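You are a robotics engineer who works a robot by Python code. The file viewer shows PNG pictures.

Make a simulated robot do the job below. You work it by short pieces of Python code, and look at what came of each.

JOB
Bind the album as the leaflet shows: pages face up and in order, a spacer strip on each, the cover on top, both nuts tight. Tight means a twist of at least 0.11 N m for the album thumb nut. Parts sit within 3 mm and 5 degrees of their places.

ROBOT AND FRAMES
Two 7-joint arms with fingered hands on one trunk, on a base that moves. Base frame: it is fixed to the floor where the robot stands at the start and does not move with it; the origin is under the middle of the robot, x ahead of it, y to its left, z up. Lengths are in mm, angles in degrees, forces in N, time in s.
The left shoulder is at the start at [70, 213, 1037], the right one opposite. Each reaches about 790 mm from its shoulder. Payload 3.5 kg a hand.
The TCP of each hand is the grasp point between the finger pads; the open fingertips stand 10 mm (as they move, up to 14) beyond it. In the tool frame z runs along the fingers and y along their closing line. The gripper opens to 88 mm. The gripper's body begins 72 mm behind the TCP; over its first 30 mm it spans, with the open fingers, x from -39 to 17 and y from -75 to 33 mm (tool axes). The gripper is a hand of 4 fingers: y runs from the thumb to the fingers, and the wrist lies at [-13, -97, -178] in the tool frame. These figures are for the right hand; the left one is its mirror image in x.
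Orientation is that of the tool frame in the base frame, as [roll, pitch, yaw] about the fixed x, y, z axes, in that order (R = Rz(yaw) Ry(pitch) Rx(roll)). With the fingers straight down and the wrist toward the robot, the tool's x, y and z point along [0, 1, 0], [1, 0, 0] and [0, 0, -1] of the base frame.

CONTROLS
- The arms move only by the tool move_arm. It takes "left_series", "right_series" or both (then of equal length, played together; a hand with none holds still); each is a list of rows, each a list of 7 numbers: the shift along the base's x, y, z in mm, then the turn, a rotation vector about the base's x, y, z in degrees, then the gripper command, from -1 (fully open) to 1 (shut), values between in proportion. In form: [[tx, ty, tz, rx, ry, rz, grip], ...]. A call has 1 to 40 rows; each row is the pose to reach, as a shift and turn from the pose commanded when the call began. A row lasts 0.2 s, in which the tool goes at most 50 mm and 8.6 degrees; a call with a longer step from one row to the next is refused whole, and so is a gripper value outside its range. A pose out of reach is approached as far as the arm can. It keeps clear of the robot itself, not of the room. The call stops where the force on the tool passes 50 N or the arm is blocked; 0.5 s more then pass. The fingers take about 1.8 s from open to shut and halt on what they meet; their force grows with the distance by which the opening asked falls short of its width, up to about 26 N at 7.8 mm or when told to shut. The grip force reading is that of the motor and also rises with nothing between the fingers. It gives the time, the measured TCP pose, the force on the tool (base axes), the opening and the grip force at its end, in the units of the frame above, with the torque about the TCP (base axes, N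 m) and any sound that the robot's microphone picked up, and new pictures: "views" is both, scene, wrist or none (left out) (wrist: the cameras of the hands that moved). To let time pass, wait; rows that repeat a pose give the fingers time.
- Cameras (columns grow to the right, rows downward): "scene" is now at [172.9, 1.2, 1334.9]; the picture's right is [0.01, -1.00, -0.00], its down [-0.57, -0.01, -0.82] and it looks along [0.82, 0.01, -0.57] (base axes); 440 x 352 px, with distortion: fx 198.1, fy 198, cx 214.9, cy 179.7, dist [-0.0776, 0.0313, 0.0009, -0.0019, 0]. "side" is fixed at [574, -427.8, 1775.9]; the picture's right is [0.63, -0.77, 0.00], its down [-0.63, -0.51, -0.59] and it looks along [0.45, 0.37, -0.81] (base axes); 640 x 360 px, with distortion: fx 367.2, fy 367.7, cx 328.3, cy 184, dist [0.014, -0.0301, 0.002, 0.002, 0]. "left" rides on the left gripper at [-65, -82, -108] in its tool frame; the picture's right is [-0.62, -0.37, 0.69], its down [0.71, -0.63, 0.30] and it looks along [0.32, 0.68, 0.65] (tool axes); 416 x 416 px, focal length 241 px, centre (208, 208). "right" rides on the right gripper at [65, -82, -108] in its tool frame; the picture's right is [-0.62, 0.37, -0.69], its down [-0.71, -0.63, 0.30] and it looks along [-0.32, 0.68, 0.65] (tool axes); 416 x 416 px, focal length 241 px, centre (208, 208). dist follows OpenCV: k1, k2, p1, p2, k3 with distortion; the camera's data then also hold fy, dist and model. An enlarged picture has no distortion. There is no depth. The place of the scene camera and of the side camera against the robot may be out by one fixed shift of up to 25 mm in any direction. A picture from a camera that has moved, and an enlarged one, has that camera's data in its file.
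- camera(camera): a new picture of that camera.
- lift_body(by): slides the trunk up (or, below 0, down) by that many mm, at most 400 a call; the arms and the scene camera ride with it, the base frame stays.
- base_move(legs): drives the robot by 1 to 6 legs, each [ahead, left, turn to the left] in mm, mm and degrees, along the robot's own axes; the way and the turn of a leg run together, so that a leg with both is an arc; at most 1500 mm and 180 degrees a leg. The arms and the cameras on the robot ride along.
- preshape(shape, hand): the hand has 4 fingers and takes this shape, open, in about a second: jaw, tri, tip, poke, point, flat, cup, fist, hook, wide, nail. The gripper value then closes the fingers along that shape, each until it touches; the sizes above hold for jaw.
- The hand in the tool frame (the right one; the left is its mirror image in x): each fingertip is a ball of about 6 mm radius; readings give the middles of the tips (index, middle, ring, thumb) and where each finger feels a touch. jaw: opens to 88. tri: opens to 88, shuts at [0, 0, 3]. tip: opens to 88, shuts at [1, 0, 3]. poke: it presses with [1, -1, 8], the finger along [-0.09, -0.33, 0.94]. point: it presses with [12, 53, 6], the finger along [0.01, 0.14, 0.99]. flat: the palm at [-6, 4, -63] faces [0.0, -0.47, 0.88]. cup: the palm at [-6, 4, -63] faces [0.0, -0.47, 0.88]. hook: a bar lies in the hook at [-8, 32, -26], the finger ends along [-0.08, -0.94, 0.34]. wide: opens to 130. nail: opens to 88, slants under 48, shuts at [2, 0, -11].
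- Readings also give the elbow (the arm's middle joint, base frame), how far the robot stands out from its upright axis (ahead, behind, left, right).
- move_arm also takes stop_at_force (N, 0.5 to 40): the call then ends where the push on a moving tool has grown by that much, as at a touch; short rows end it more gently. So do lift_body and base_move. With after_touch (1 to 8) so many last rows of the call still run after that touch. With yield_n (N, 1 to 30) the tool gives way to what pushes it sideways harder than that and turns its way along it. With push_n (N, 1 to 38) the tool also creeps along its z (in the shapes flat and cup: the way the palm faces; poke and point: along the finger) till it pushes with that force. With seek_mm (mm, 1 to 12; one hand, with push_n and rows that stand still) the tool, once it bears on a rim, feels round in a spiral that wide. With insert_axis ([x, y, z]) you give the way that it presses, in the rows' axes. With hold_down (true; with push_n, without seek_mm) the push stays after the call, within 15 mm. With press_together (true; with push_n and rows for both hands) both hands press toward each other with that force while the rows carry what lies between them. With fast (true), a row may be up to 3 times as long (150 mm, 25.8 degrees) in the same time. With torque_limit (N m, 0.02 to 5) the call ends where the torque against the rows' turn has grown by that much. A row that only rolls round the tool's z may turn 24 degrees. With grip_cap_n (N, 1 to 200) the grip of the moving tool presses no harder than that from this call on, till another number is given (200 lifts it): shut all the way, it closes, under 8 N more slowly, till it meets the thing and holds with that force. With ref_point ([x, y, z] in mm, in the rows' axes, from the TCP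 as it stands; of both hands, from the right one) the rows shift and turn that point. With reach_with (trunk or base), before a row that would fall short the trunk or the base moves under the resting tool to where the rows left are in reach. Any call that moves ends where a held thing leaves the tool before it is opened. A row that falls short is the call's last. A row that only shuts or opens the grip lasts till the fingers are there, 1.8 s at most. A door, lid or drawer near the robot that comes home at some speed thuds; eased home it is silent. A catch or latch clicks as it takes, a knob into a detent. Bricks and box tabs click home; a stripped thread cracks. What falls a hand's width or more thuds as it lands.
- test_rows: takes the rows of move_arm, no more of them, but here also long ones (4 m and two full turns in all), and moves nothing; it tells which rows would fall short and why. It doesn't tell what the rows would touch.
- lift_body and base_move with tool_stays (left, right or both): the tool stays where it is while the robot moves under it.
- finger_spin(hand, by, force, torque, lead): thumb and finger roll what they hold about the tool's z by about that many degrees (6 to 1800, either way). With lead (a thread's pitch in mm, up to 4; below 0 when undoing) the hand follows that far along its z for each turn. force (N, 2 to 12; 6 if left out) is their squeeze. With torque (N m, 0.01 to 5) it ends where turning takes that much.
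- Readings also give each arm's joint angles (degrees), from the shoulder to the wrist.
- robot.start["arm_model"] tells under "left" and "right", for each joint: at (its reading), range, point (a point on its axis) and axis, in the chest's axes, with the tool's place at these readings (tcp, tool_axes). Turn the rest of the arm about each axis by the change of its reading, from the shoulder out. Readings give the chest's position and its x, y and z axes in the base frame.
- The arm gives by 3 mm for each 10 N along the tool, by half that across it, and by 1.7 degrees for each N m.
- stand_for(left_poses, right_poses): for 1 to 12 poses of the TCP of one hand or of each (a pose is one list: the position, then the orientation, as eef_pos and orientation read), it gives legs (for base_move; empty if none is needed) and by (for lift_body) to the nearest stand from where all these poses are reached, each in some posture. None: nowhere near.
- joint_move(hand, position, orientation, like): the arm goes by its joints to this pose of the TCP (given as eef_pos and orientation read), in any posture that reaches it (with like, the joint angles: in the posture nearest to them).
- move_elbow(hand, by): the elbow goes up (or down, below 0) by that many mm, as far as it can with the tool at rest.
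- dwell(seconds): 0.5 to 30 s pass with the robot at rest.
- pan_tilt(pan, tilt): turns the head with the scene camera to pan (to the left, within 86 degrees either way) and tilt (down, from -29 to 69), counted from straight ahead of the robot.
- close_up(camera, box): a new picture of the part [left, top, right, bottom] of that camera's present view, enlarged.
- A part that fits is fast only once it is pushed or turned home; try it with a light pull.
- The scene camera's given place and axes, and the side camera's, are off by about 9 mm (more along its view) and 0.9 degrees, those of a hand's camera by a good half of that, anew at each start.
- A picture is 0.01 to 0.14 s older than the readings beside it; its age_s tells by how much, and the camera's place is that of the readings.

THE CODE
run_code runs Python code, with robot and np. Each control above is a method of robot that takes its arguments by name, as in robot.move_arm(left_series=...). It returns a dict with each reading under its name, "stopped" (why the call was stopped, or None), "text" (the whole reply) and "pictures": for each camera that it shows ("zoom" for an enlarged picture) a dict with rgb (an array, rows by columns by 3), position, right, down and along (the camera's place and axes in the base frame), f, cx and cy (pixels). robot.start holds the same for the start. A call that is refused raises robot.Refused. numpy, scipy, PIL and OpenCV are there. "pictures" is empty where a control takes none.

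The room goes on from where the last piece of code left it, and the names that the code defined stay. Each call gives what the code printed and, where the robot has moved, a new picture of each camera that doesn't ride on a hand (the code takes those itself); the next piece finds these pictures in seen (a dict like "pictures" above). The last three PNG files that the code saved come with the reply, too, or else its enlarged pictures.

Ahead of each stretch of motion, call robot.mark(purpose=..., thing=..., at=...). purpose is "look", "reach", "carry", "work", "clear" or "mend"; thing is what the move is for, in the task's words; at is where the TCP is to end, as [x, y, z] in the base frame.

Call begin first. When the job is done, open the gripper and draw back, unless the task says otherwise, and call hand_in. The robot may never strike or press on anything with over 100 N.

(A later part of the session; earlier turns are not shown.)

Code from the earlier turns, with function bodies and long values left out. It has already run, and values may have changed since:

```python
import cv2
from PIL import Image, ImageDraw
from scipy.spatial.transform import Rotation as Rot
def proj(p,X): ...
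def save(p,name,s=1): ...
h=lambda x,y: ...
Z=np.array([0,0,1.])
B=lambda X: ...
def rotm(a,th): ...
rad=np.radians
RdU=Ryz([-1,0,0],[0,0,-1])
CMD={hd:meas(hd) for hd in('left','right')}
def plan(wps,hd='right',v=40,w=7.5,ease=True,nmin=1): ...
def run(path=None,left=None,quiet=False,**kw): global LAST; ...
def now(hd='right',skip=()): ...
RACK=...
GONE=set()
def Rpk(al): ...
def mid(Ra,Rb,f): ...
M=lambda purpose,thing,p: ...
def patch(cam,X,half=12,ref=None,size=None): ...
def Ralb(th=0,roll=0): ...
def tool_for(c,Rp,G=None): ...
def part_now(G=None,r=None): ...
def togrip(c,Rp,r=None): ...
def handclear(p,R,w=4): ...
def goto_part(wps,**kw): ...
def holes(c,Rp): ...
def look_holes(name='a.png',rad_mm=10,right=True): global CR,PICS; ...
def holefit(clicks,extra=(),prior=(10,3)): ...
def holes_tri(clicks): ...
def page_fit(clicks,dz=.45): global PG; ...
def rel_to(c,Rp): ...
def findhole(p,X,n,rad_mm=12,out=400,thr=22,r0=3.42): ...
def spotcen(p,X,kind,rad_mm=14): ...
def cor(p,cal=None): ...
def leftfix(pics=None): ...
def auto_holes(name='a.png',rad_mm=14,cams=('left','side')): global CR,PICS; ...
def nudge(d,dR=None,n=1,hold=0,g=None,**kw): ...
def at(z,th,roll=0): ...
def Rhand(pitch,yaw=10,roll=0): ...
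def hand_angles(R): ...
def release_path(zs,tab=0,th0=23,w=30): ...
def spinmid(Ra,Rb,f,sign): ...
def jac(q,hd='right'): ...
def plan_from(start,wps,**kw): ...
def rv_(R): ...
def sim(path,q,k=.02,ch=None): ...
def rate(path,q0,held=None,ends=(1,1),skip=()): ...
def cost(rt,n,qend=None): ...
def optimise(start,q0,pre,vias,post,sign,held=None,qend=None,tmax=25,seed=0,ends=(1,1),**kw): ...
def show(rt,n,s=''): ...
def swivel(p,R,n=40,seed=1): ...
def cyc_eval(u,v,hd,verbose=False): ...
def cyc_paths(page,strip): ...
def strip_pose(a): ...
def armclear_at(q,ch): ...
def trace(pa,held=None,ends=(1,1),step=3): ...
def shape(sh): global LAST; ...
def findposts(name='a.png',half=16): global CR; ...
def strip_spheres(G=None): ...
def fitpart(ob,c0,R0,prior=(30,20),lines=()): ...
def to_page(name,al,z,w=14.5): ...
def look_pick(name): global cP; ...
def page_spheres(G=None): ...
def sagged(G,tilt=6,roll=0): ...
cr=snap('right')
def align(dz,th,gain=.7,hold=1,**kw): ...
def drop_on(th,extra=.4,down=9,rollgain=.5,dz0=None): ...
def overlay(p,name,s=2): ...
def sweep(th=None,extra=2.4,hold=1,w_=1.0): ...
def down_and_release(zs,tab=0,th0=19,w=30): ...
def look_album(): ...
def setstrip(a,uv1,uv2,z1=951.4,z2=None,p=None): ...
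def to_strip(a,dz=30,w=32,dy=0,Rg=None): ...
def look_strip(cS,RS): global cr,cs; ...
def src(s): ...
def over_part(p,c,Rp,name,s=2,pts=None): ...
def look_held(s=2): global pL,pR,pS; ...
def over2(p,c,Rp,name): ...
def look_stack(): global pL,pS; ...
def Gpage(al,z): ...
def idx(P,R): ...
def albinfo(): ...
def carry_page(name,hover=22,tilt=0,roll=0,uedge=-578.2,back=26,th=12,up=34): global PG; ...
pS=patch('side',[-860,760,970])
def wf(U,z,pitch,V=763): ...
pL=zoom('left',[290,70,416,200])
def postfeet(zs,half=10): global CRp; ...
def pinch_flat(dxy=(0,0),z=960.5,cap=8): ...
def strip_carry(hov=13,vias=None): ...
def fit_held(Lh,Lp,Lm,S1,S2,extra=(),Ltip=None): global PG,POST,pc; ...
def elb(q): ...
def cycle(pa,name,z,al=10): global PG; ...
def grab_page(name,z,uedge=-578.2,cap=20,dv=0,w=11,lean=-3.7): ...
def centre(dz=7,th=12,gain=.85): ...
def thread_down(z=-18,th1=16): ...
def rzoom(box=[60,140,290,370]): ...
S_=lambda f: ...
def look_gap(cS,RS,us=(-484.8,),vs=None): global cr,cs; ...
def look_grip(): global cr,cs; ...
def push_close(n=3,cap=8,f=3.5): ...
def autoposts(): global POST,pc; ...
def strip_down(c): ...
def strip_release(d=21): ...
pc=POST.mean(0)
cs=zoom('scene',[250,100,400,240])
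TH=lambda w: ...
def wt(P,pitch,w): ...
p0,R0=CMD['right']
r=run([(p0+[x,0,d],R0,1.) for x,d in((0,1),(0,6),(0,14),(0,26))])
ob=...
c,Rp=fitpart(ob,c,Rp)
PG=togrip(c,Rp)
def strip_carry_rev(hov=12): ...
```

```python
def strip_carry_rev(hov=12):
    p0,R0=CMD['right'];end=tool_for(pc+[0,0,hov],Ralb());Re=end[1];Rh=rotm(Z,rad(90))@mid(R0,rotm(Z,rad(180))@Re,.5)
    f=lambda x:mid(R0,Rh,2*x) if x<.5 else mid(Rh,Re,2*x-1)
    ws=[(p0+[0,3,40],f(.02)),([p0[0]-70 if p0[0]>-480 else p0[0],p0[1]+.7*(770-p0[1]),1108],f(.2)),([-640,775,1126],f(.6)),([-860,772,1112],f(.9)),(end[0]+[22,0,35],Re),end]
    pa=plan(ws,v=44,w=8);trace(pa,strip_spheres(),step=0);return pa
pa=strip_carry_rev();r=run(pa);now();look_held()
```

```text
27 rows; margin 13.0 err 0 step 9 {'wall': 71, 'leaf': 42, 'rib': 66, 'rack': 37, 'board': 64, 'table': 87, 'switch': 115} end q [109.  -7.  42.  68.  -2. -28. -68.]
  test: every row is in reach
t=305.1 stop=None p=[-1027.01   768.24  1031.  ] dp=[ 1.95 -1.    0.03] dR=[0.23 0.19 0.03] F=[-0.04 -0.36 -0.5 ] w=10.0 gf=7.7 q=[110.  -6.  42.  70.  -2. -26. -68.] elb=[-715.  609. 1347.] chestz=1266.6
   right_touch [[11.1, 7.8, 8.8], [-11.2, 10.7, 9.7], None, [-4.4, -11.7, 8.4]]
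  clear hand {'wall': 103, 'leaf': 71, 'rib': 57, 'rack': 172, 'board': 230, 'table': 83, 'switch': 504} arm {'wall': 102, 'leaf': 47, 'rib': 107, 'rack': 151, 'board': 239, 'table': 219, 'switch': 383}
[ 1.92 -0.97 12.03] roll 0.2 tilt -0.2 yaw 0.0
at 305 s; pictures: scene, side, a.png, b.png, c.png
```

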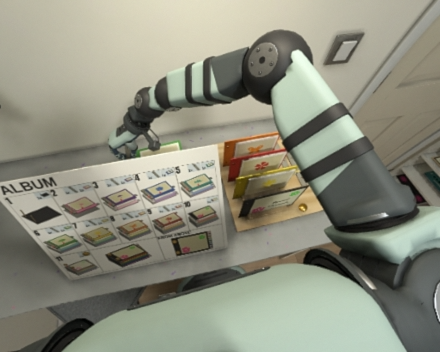

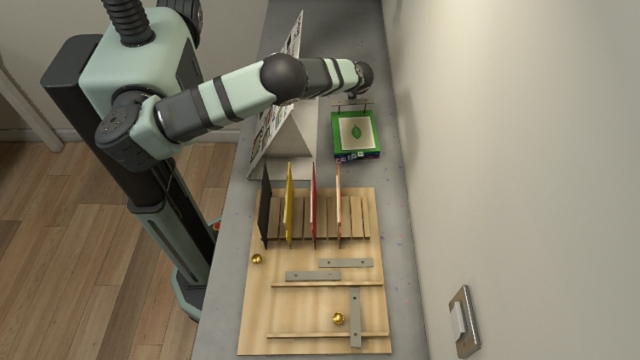

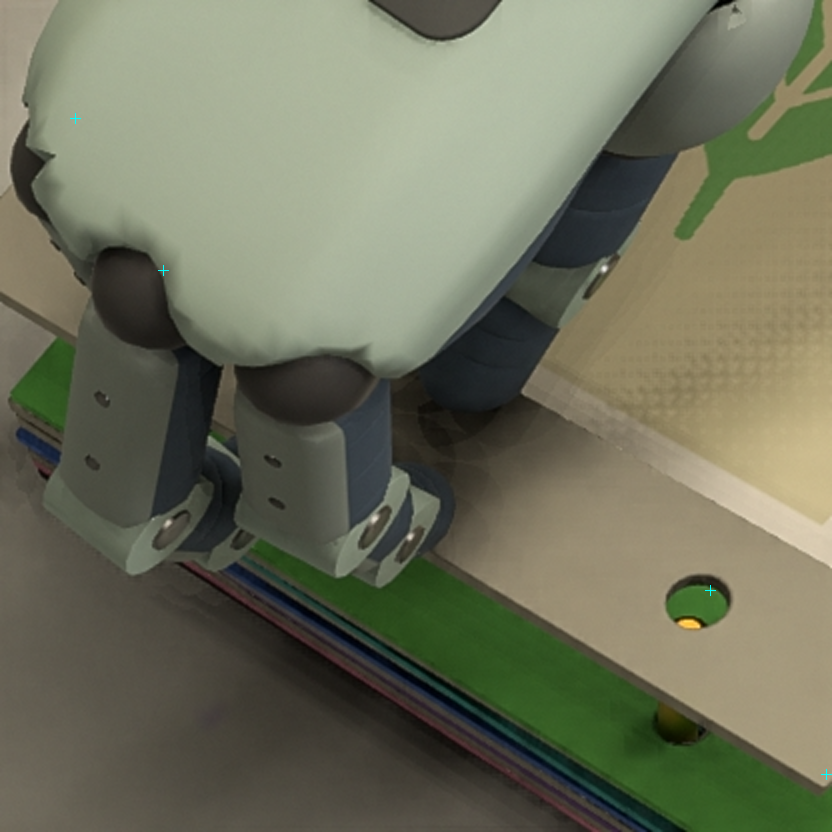

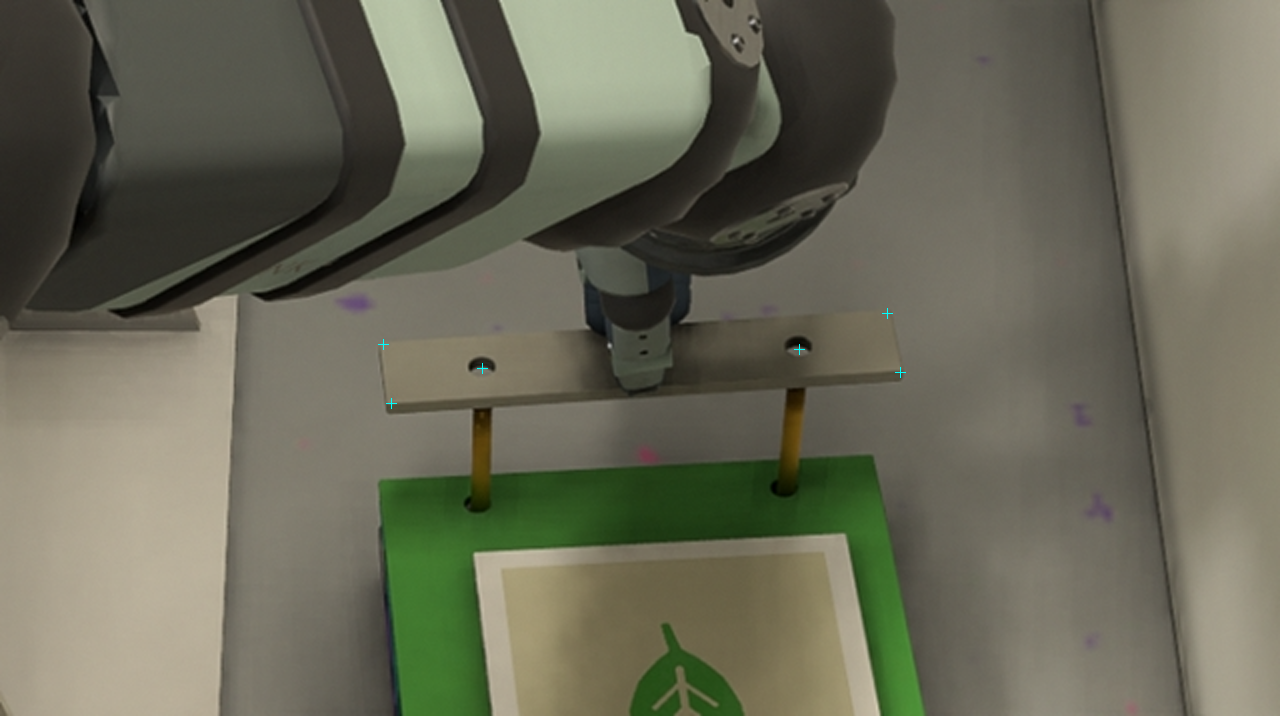

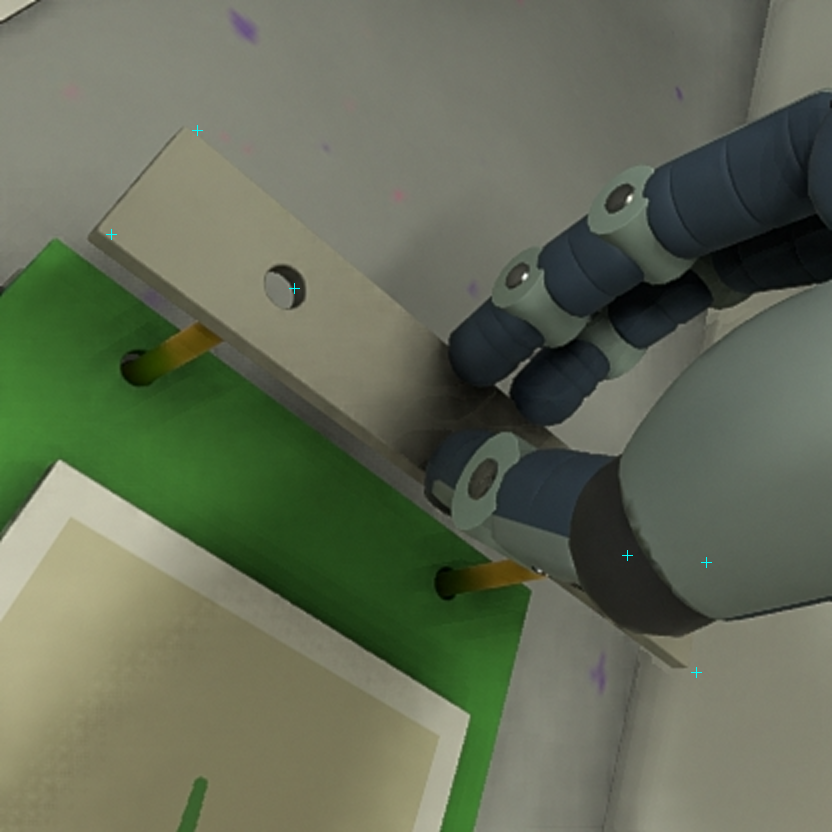

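```python
c,Rp=fit_held((698,601),[(530,397),(820,563)],[(10,296),(450,561),(640,677),(800,774)],(482,365),(798,345),[(pL,(822,786),(-11,-64,0),.6),(pS,(387,403),(11,-64,0),.7),(pS,(904,371),(11,64,0),.7)],Ltip=(689,628))
def strip_centre(dz=5.2):
    e=Rot.from_matrix(Ralb().T@part_now()[1]).as_euler('xyz',degrees=True)
    pa=plan([rel_to(pc+[0,-.2,dz],Ralb(-e[1]*.7))],v=3.5,w=1.5,ease=False);r=run(pa);look_held()
strip_centre()
```

```text
front tip moved [0.18 0.07 0.  ]
  fit res [0.2 0.1 0.1 0.5 1.  1.2] [ 0.   0.1  0.1 -0.1 -0.  -0. ]
[ 0.16 -1.03 11.66] roll 0.3 tilt -4.2 yaw 0.2 [[0.3, -0.9, 11.4], [0.0, -1.2, 11.9]]
t=306.0 stop=None p=[-1026.63   768.84  1022.3 ] dp=[ 2.69 -1.27 -2.2 ] dR=[-0.    0.09 -0.09] F=[-0.49  0.81 -0.6 ] w=10.0 gf=7.8 q=[110.  -8.  41.  68.  -1. -28. -67.] elb=[-721.  604. 1340.] chestz=1266.6
   right_touch [[11.0, 8.6, 9.5], [-11.3, 10.7, 10.3], None, [-4.9, -12.3, 8.5]]
[ 0.76 -0.51  2.96] roll -0.2 tilt -2.8 yaw -0.1
at 306 s; pictures: scene, side, a.png, b.png, c.png
```

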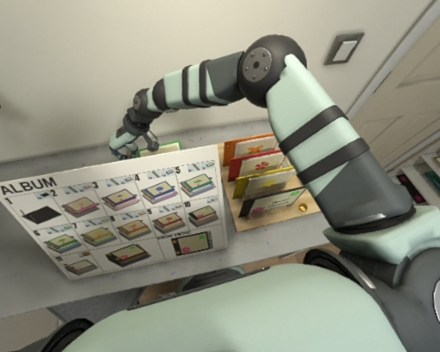

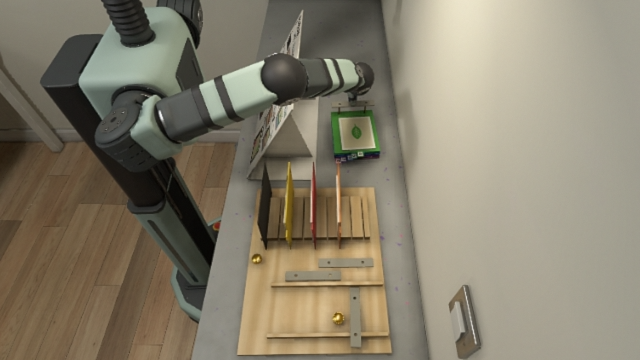

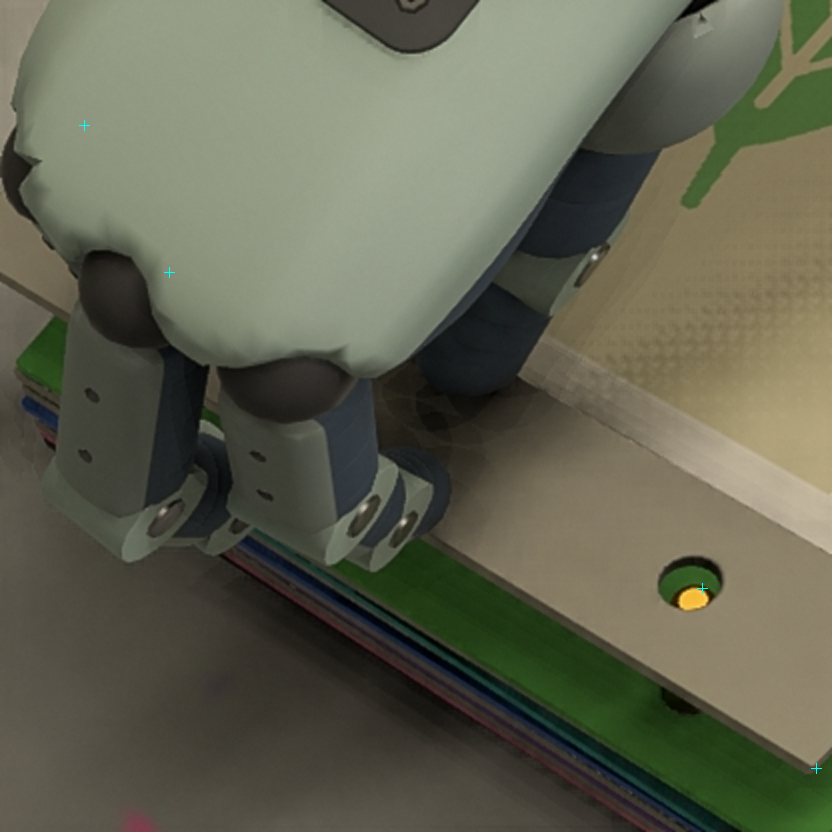

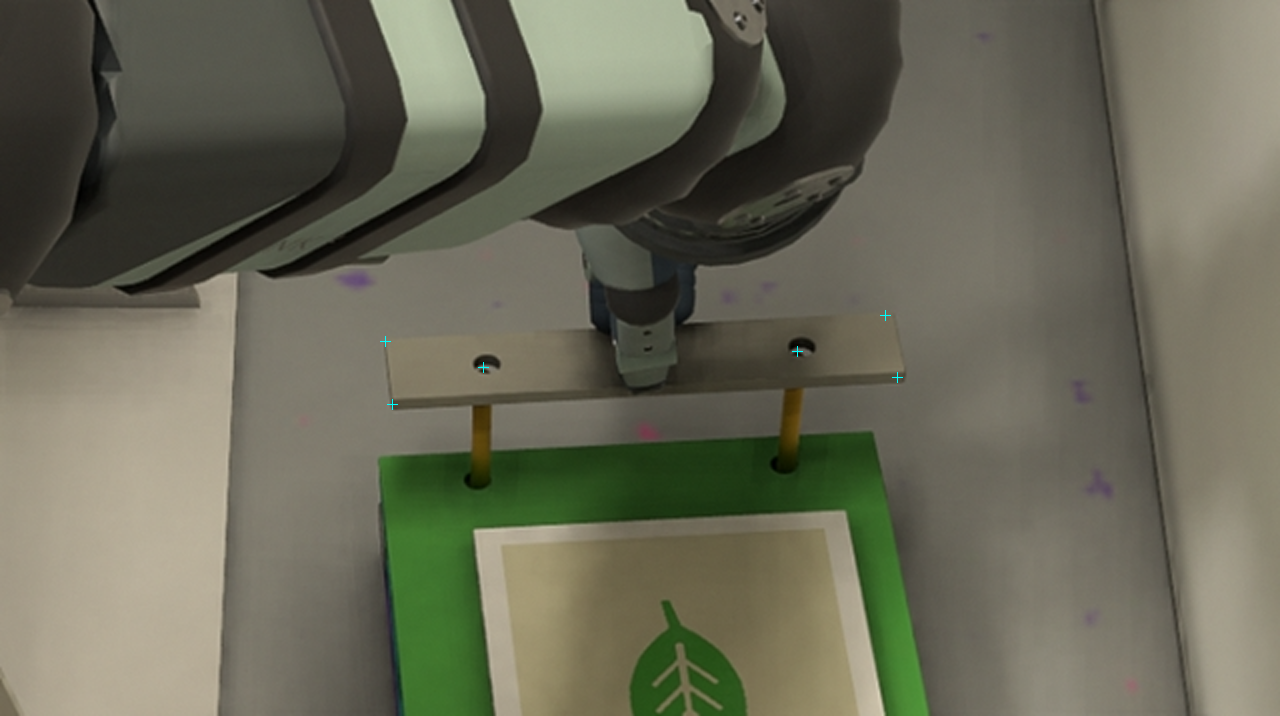

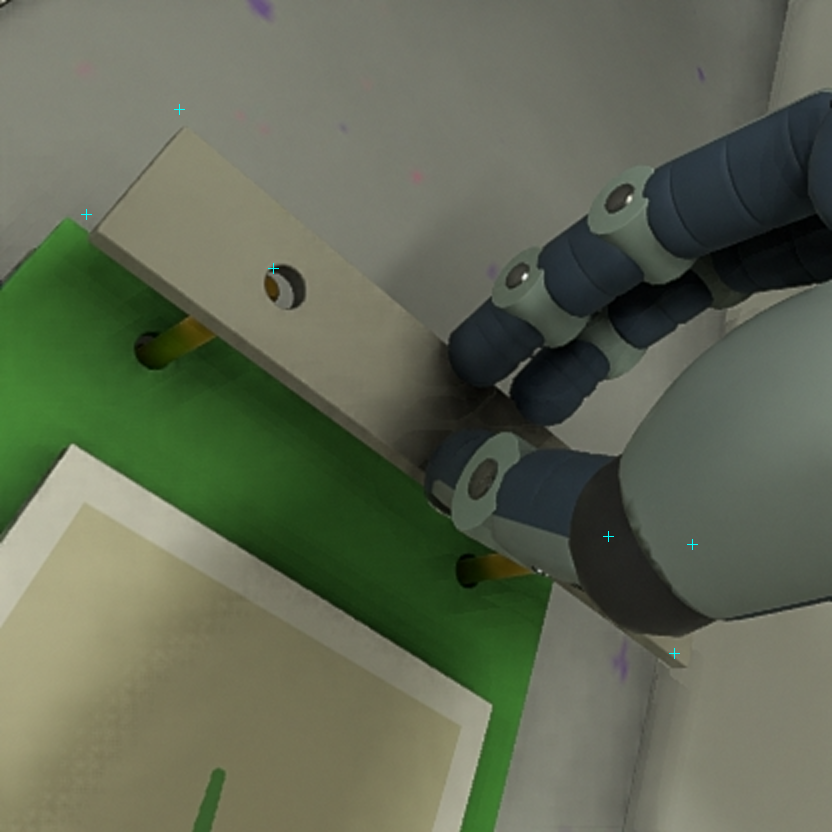

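```python
c,Rp=fit_held((690,583),[(525,381),(820,548)],[(10,277),(440,543),(640,663),(790,754)],(487,363),(802,346),
  extra=[(pL,(812,766),(-11,-64,0),1),(pS,(392,400),(11,-64,0),1),(pS,(906,373),(11,64,0),1)],Ltip=(693,599))
```

```text
front tip moved [-0.15  0.15 -0.  ]
  fit res [0.3 0.2 0.  0.6 1.2 1. ] [ 0.1 -0.1 -0.1  0.2  0.  -0.1]
[0.08 0.51 4.08] roll -0.2 tilt -2.4 yaw -0.0 [[0.1, 0.7, 4.2], [0.1, 0.3, 3.9]]
at 306 s; pictures: a.png, b.png
```

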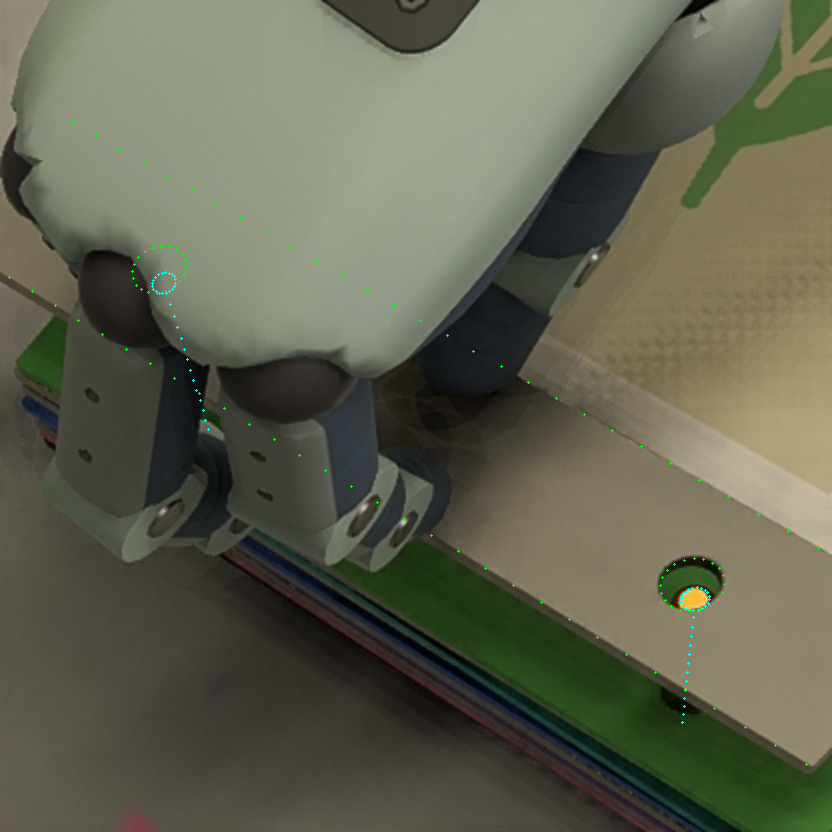

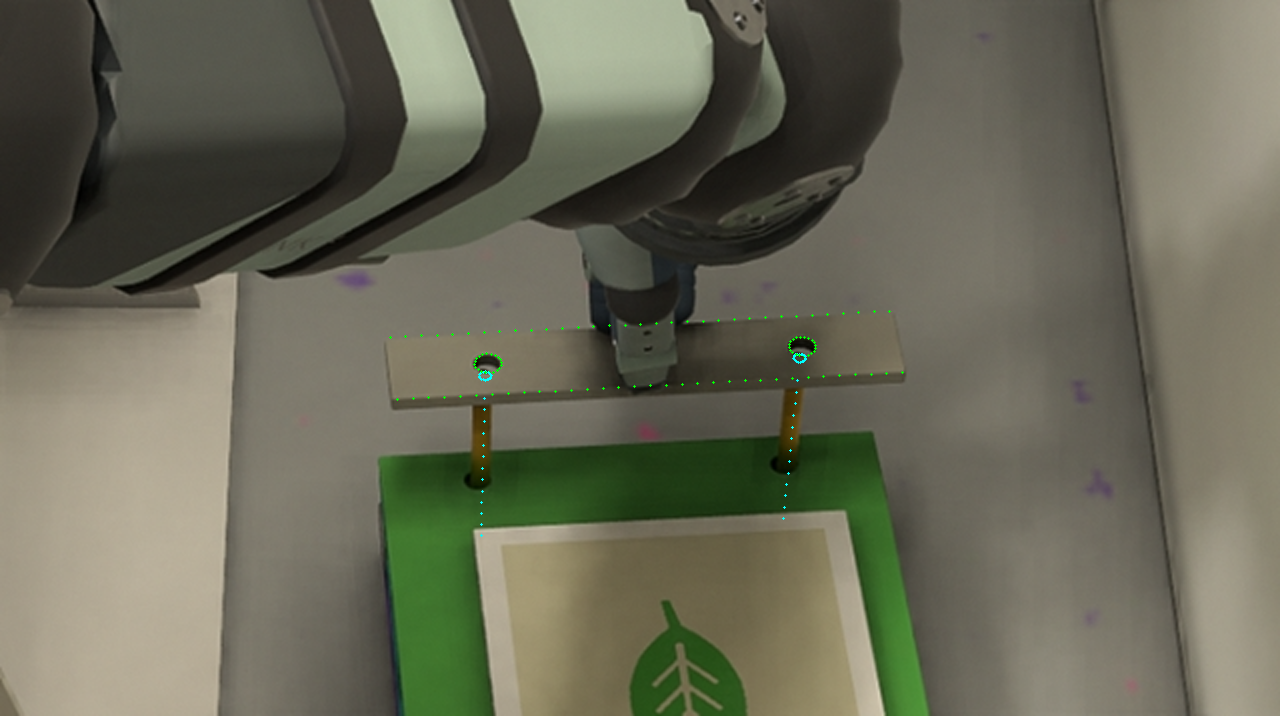

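```python
strip_down(c)
```

```text
t=307.1 stop=None p=[-1028.2    768.07  1007.3 ] dp=[ 1.18 -1.54 -0.12] dR=[-0.01 -0.01 -0.09] F=[-0.19 -0.23  0.1 ] w=10.0 gf=8.3 q=[106.  -8.  43.  67.   1. -26. -70.] elb=[-717.  609. 1332.] chestz=1269.3
   right_touch [[10.4, 7.4, 9.1], [-11.2, 11.0, 9.3], None, [-5.7, -11.9, 8.6]]
  clear hand {'wall': 102, 'leaf': 83, 'rib': 56, 'rack': 164, 'board': 216, 'table': 58, 'switch': 508} arm {'wall': 101, 'leaf': 34, 'rib': 92, 'rack': 136, 'board': 224, 'table': 197, 'switch': 380}
at 307 s; pictures: scene, side, a.png, b.png
```

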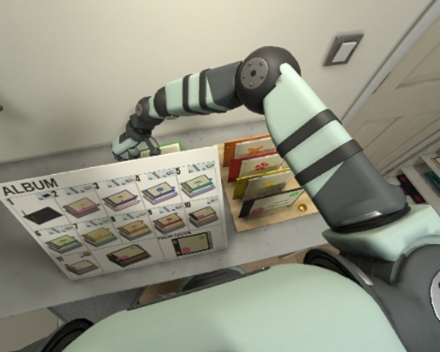

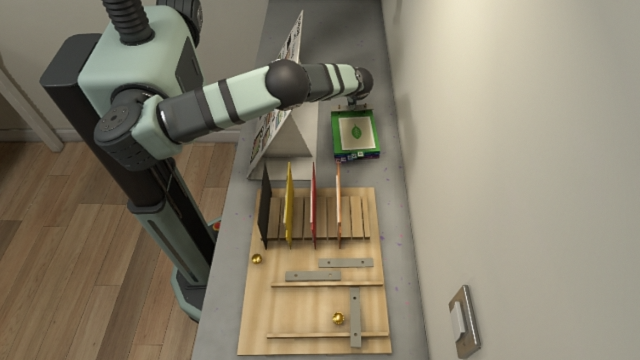

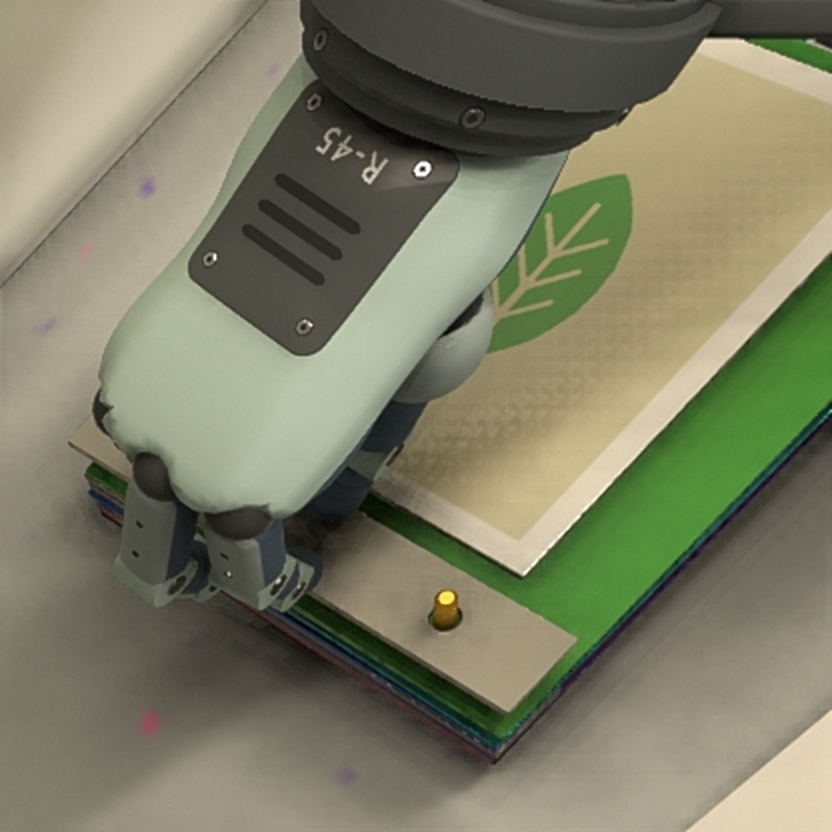

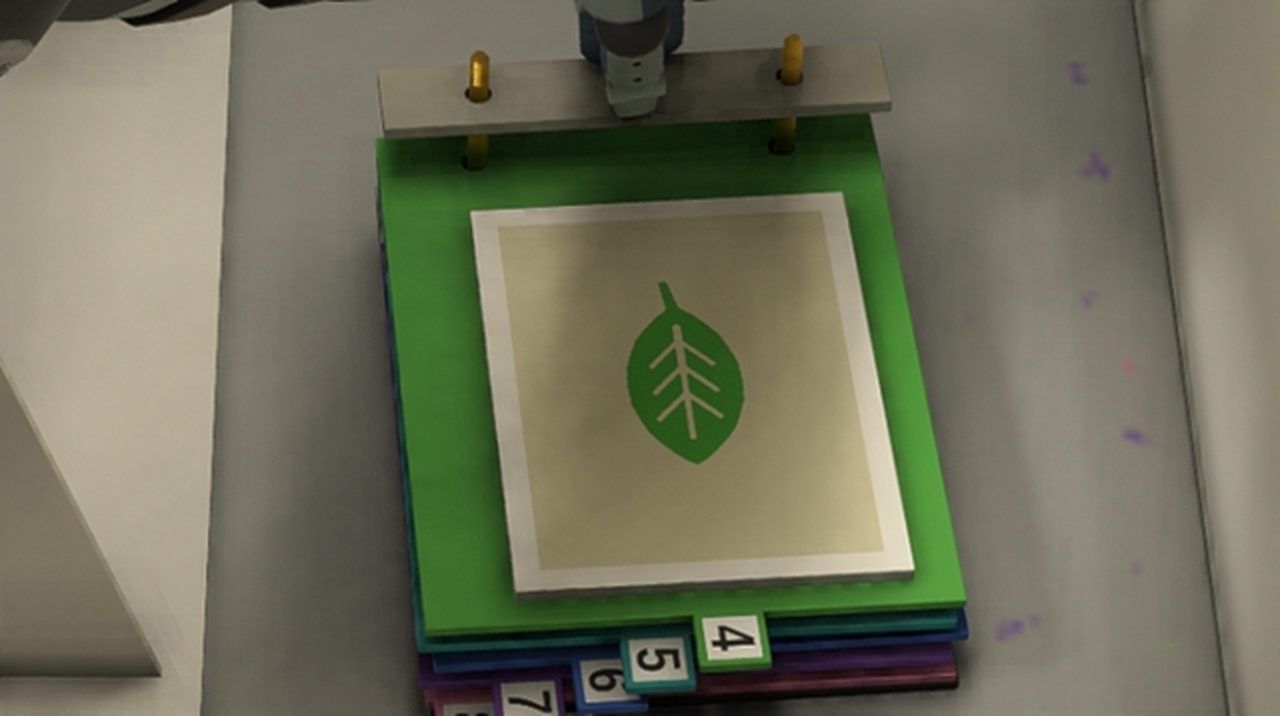

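```python
strip_release(21)
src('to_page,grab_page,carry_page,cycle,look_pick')
```

```text
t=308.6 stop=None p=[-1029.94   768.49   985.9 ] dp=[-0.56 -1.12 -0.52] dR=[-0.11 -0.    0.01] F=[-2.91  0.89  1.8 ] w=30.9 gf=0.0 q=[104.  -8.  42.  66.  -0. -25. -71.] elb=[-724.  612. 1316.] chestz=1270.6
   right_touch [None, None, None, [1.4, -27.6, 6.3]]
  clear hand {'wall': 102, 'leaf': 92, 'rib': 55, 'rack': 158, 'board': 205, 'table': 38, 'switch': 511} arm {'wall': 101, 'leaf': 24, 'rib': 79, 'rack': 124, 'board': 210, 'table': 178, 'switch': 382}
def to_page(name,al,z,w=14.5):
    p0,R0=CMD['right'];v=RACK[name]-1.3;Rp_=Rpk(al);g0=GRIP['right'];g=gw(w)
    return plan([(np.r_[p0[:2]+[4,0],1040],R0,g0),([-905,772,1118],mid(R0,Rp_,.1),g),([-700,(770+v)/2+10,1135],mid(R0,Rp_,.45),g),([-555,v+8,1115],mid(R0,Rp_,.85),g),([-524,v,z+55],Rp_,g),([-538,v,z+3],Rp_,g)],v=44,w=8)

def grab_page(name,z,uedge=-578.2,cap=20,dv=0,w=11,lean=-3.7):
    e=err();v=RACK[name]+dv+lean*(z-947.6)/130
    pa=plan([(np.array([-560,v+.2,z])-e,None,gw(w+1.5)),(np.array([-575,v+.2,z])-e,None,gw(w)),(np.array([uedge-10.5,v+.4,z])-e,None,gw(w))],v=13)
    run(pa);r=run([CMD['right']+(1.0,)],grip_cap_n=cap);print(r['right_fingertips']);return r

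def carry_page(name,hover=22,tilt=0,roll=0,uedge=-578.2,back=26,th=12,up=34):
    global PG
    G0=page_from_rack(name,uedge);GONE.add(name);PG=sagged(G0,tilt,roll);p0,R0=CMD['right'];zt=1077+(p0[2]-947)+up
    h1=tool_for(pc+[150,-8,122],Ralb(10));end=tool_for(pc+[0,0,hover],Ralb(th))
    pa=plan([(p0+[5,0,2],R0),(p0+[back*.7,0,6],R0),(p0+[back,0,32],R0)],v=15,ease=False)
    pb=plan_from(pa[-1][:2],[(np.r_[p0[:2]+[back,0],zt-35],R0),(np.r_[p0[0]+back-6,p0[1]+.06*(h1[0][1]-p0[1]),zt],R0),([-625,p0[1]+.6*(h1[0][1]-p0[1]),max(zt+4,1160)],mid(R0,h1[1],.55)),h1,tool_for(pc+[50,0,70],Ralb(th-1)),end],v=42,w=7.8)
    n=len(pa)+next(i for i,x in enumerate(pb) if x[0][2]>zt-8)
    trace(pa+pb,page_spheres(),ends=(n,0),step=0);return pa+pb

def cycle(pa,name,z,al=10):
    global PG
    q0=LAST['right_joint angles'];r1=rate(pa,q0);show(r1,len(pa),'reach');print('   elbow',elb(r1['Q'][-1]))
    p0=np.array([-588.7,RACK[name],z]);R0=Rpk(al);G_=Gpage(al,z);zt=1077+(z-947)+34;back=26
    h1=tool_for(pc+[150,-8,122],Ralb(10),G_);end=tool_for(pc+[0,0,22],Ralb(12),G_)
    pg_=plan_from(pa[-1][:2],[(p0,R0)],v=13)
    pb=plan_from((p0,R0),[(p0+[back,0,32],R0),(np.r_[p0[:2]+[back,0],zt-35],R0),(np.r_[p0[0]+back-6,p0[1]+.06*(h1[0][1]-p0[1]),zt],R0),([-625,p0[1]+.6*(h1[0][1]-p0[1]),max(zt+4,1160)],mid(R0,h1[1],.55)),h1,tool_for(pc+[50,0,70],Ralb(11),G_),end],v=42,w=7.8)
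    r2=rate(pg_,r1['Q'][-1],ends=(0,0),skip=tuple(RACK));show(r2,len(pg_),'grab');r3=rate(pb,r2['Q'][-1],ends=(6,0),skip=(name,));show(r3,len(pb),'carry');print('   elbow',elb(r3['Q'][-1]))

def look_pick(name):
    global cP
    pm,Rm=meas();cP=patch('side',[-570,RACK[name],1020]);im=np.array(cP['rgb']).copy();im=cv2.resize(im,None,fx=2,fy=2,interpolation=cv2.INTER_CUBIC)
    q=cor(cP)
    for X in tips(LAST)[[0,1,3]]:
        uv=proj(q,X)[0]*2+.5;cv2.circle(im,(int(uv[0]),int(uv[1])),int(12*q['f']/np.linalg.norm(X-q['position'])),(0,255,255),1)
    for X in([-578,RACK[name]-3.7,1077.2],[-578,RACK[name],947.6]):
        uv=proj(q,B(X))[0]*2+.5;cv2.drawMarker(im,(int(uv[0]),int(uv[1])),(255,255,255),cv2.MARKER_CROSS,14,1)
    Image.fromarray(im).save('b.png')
at 309 s; pictures: scene, side, a.png, b.png
```

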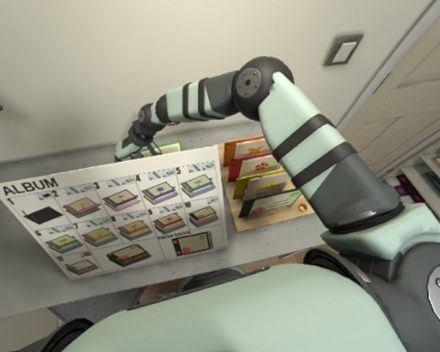

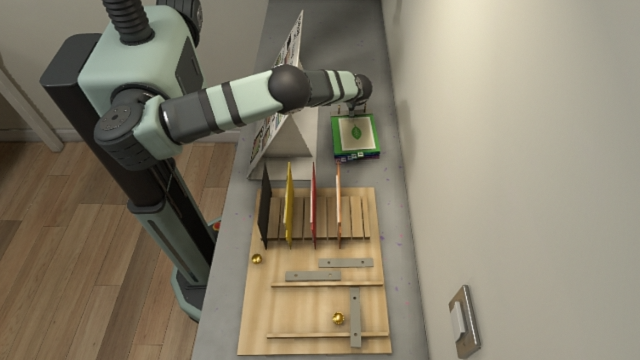

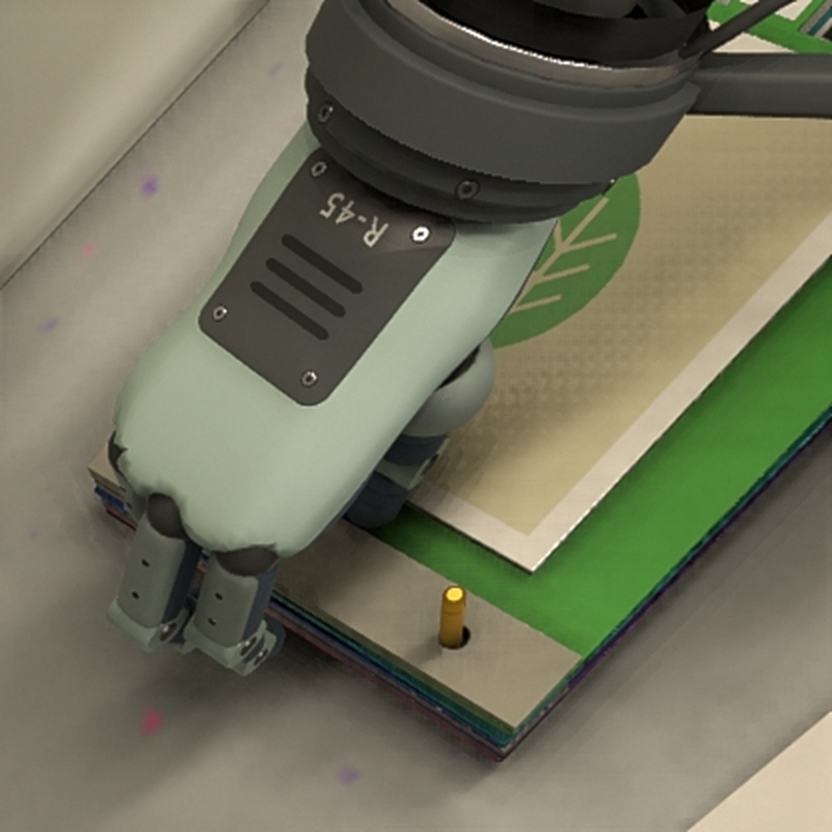

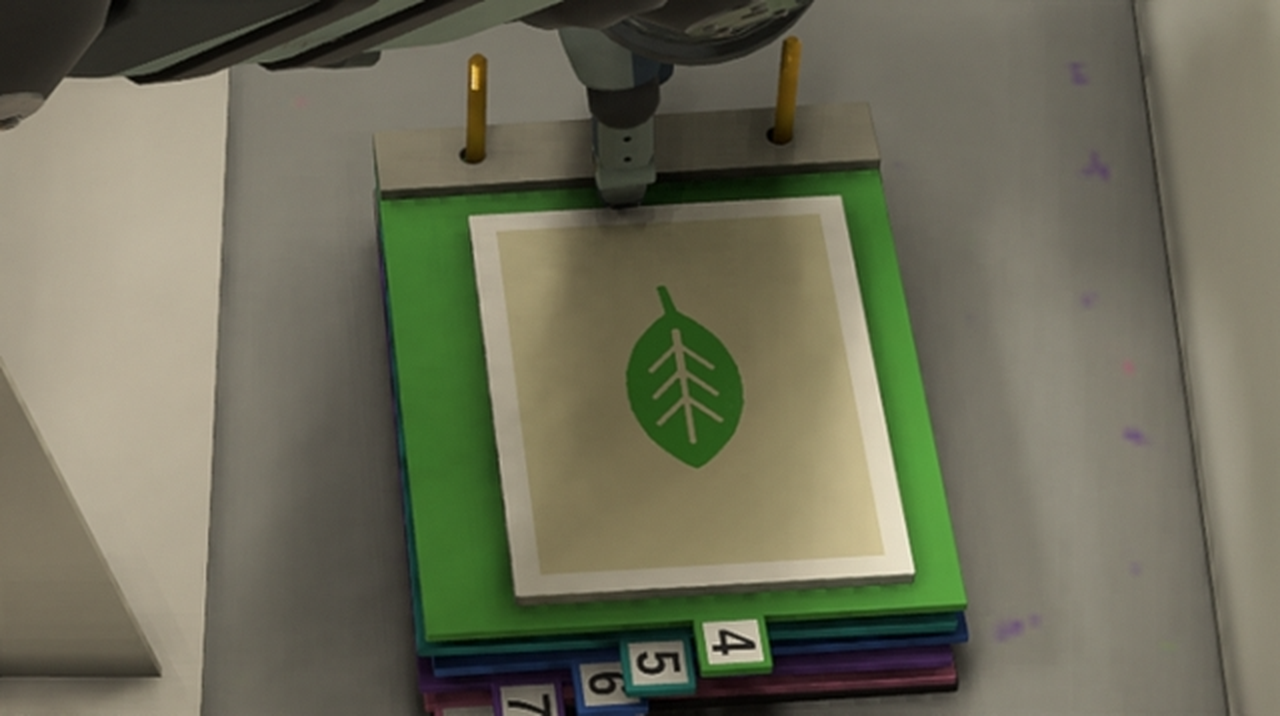

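```python
cP=patch('side',[-590,598,1015]);q=cor(cP)
im=cv2.resize(np.array(cP['rgb']).copy(),None,fx=2,fy=2,interpolation=cv2.INTER_CUBIC)
for n in('cover','yellow','red'):
    for X in([-579,RACK[n],1077.2],[-579,RACK[n],947.6]):
        uv=proj(q,B(X))[0]*2+.5;cv2.drawMarker(im,(int(uv[0]),int(uv[1])),(255,255,255),cv2.MARKER_CROSS,14,1);print(n,X,uv.round())
Image.fromarray(im).save('a.png');print(RACK,GONE)
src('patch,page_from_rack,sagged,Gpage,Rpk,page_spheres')
```

```text
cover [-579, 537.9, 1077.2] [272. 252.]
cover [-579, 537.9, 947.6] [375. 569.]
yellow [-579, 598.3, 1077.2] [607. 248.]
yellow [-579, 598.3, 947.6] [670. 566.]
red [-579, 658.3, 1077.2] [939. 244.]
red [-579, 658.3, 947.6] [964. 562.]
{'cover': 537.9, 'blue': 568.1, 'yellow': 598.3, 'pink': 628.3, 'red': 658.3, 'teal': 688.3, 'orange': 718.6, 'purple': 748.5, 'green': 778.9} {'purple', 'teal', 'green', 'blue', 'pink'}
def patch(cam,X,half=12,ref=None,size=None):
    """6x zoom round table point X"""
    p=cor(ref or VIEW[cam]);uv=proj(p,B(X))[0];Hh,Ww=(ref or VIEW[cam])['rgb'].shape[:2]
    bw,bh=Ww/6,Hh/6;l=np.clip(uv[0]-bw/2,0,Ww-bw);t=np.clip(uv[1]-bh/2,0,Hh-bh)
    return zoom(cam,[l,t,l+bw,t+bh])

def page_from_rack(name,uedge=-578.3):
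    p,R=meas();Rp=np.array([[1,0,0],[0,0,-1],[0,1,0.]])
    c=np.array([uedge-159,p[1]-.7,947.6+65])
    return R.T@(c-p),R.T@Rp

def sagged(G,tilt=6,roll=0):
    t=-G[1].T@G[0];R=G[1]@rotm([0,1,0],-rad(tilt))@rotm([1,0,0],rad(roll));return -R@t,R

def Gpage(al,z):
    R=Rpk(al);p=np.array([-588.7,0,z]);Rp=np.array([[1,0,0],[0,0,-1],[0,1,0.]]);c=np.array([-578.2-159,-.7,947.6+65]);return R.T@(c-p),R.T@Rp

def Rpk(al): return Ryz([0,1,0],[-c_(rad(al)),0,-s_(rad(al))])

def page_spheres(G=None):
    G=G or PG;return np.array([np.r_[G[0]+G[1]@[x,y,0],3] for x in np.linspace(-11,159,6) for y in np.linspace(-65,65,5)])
at 309 s; pictures: a.png
```

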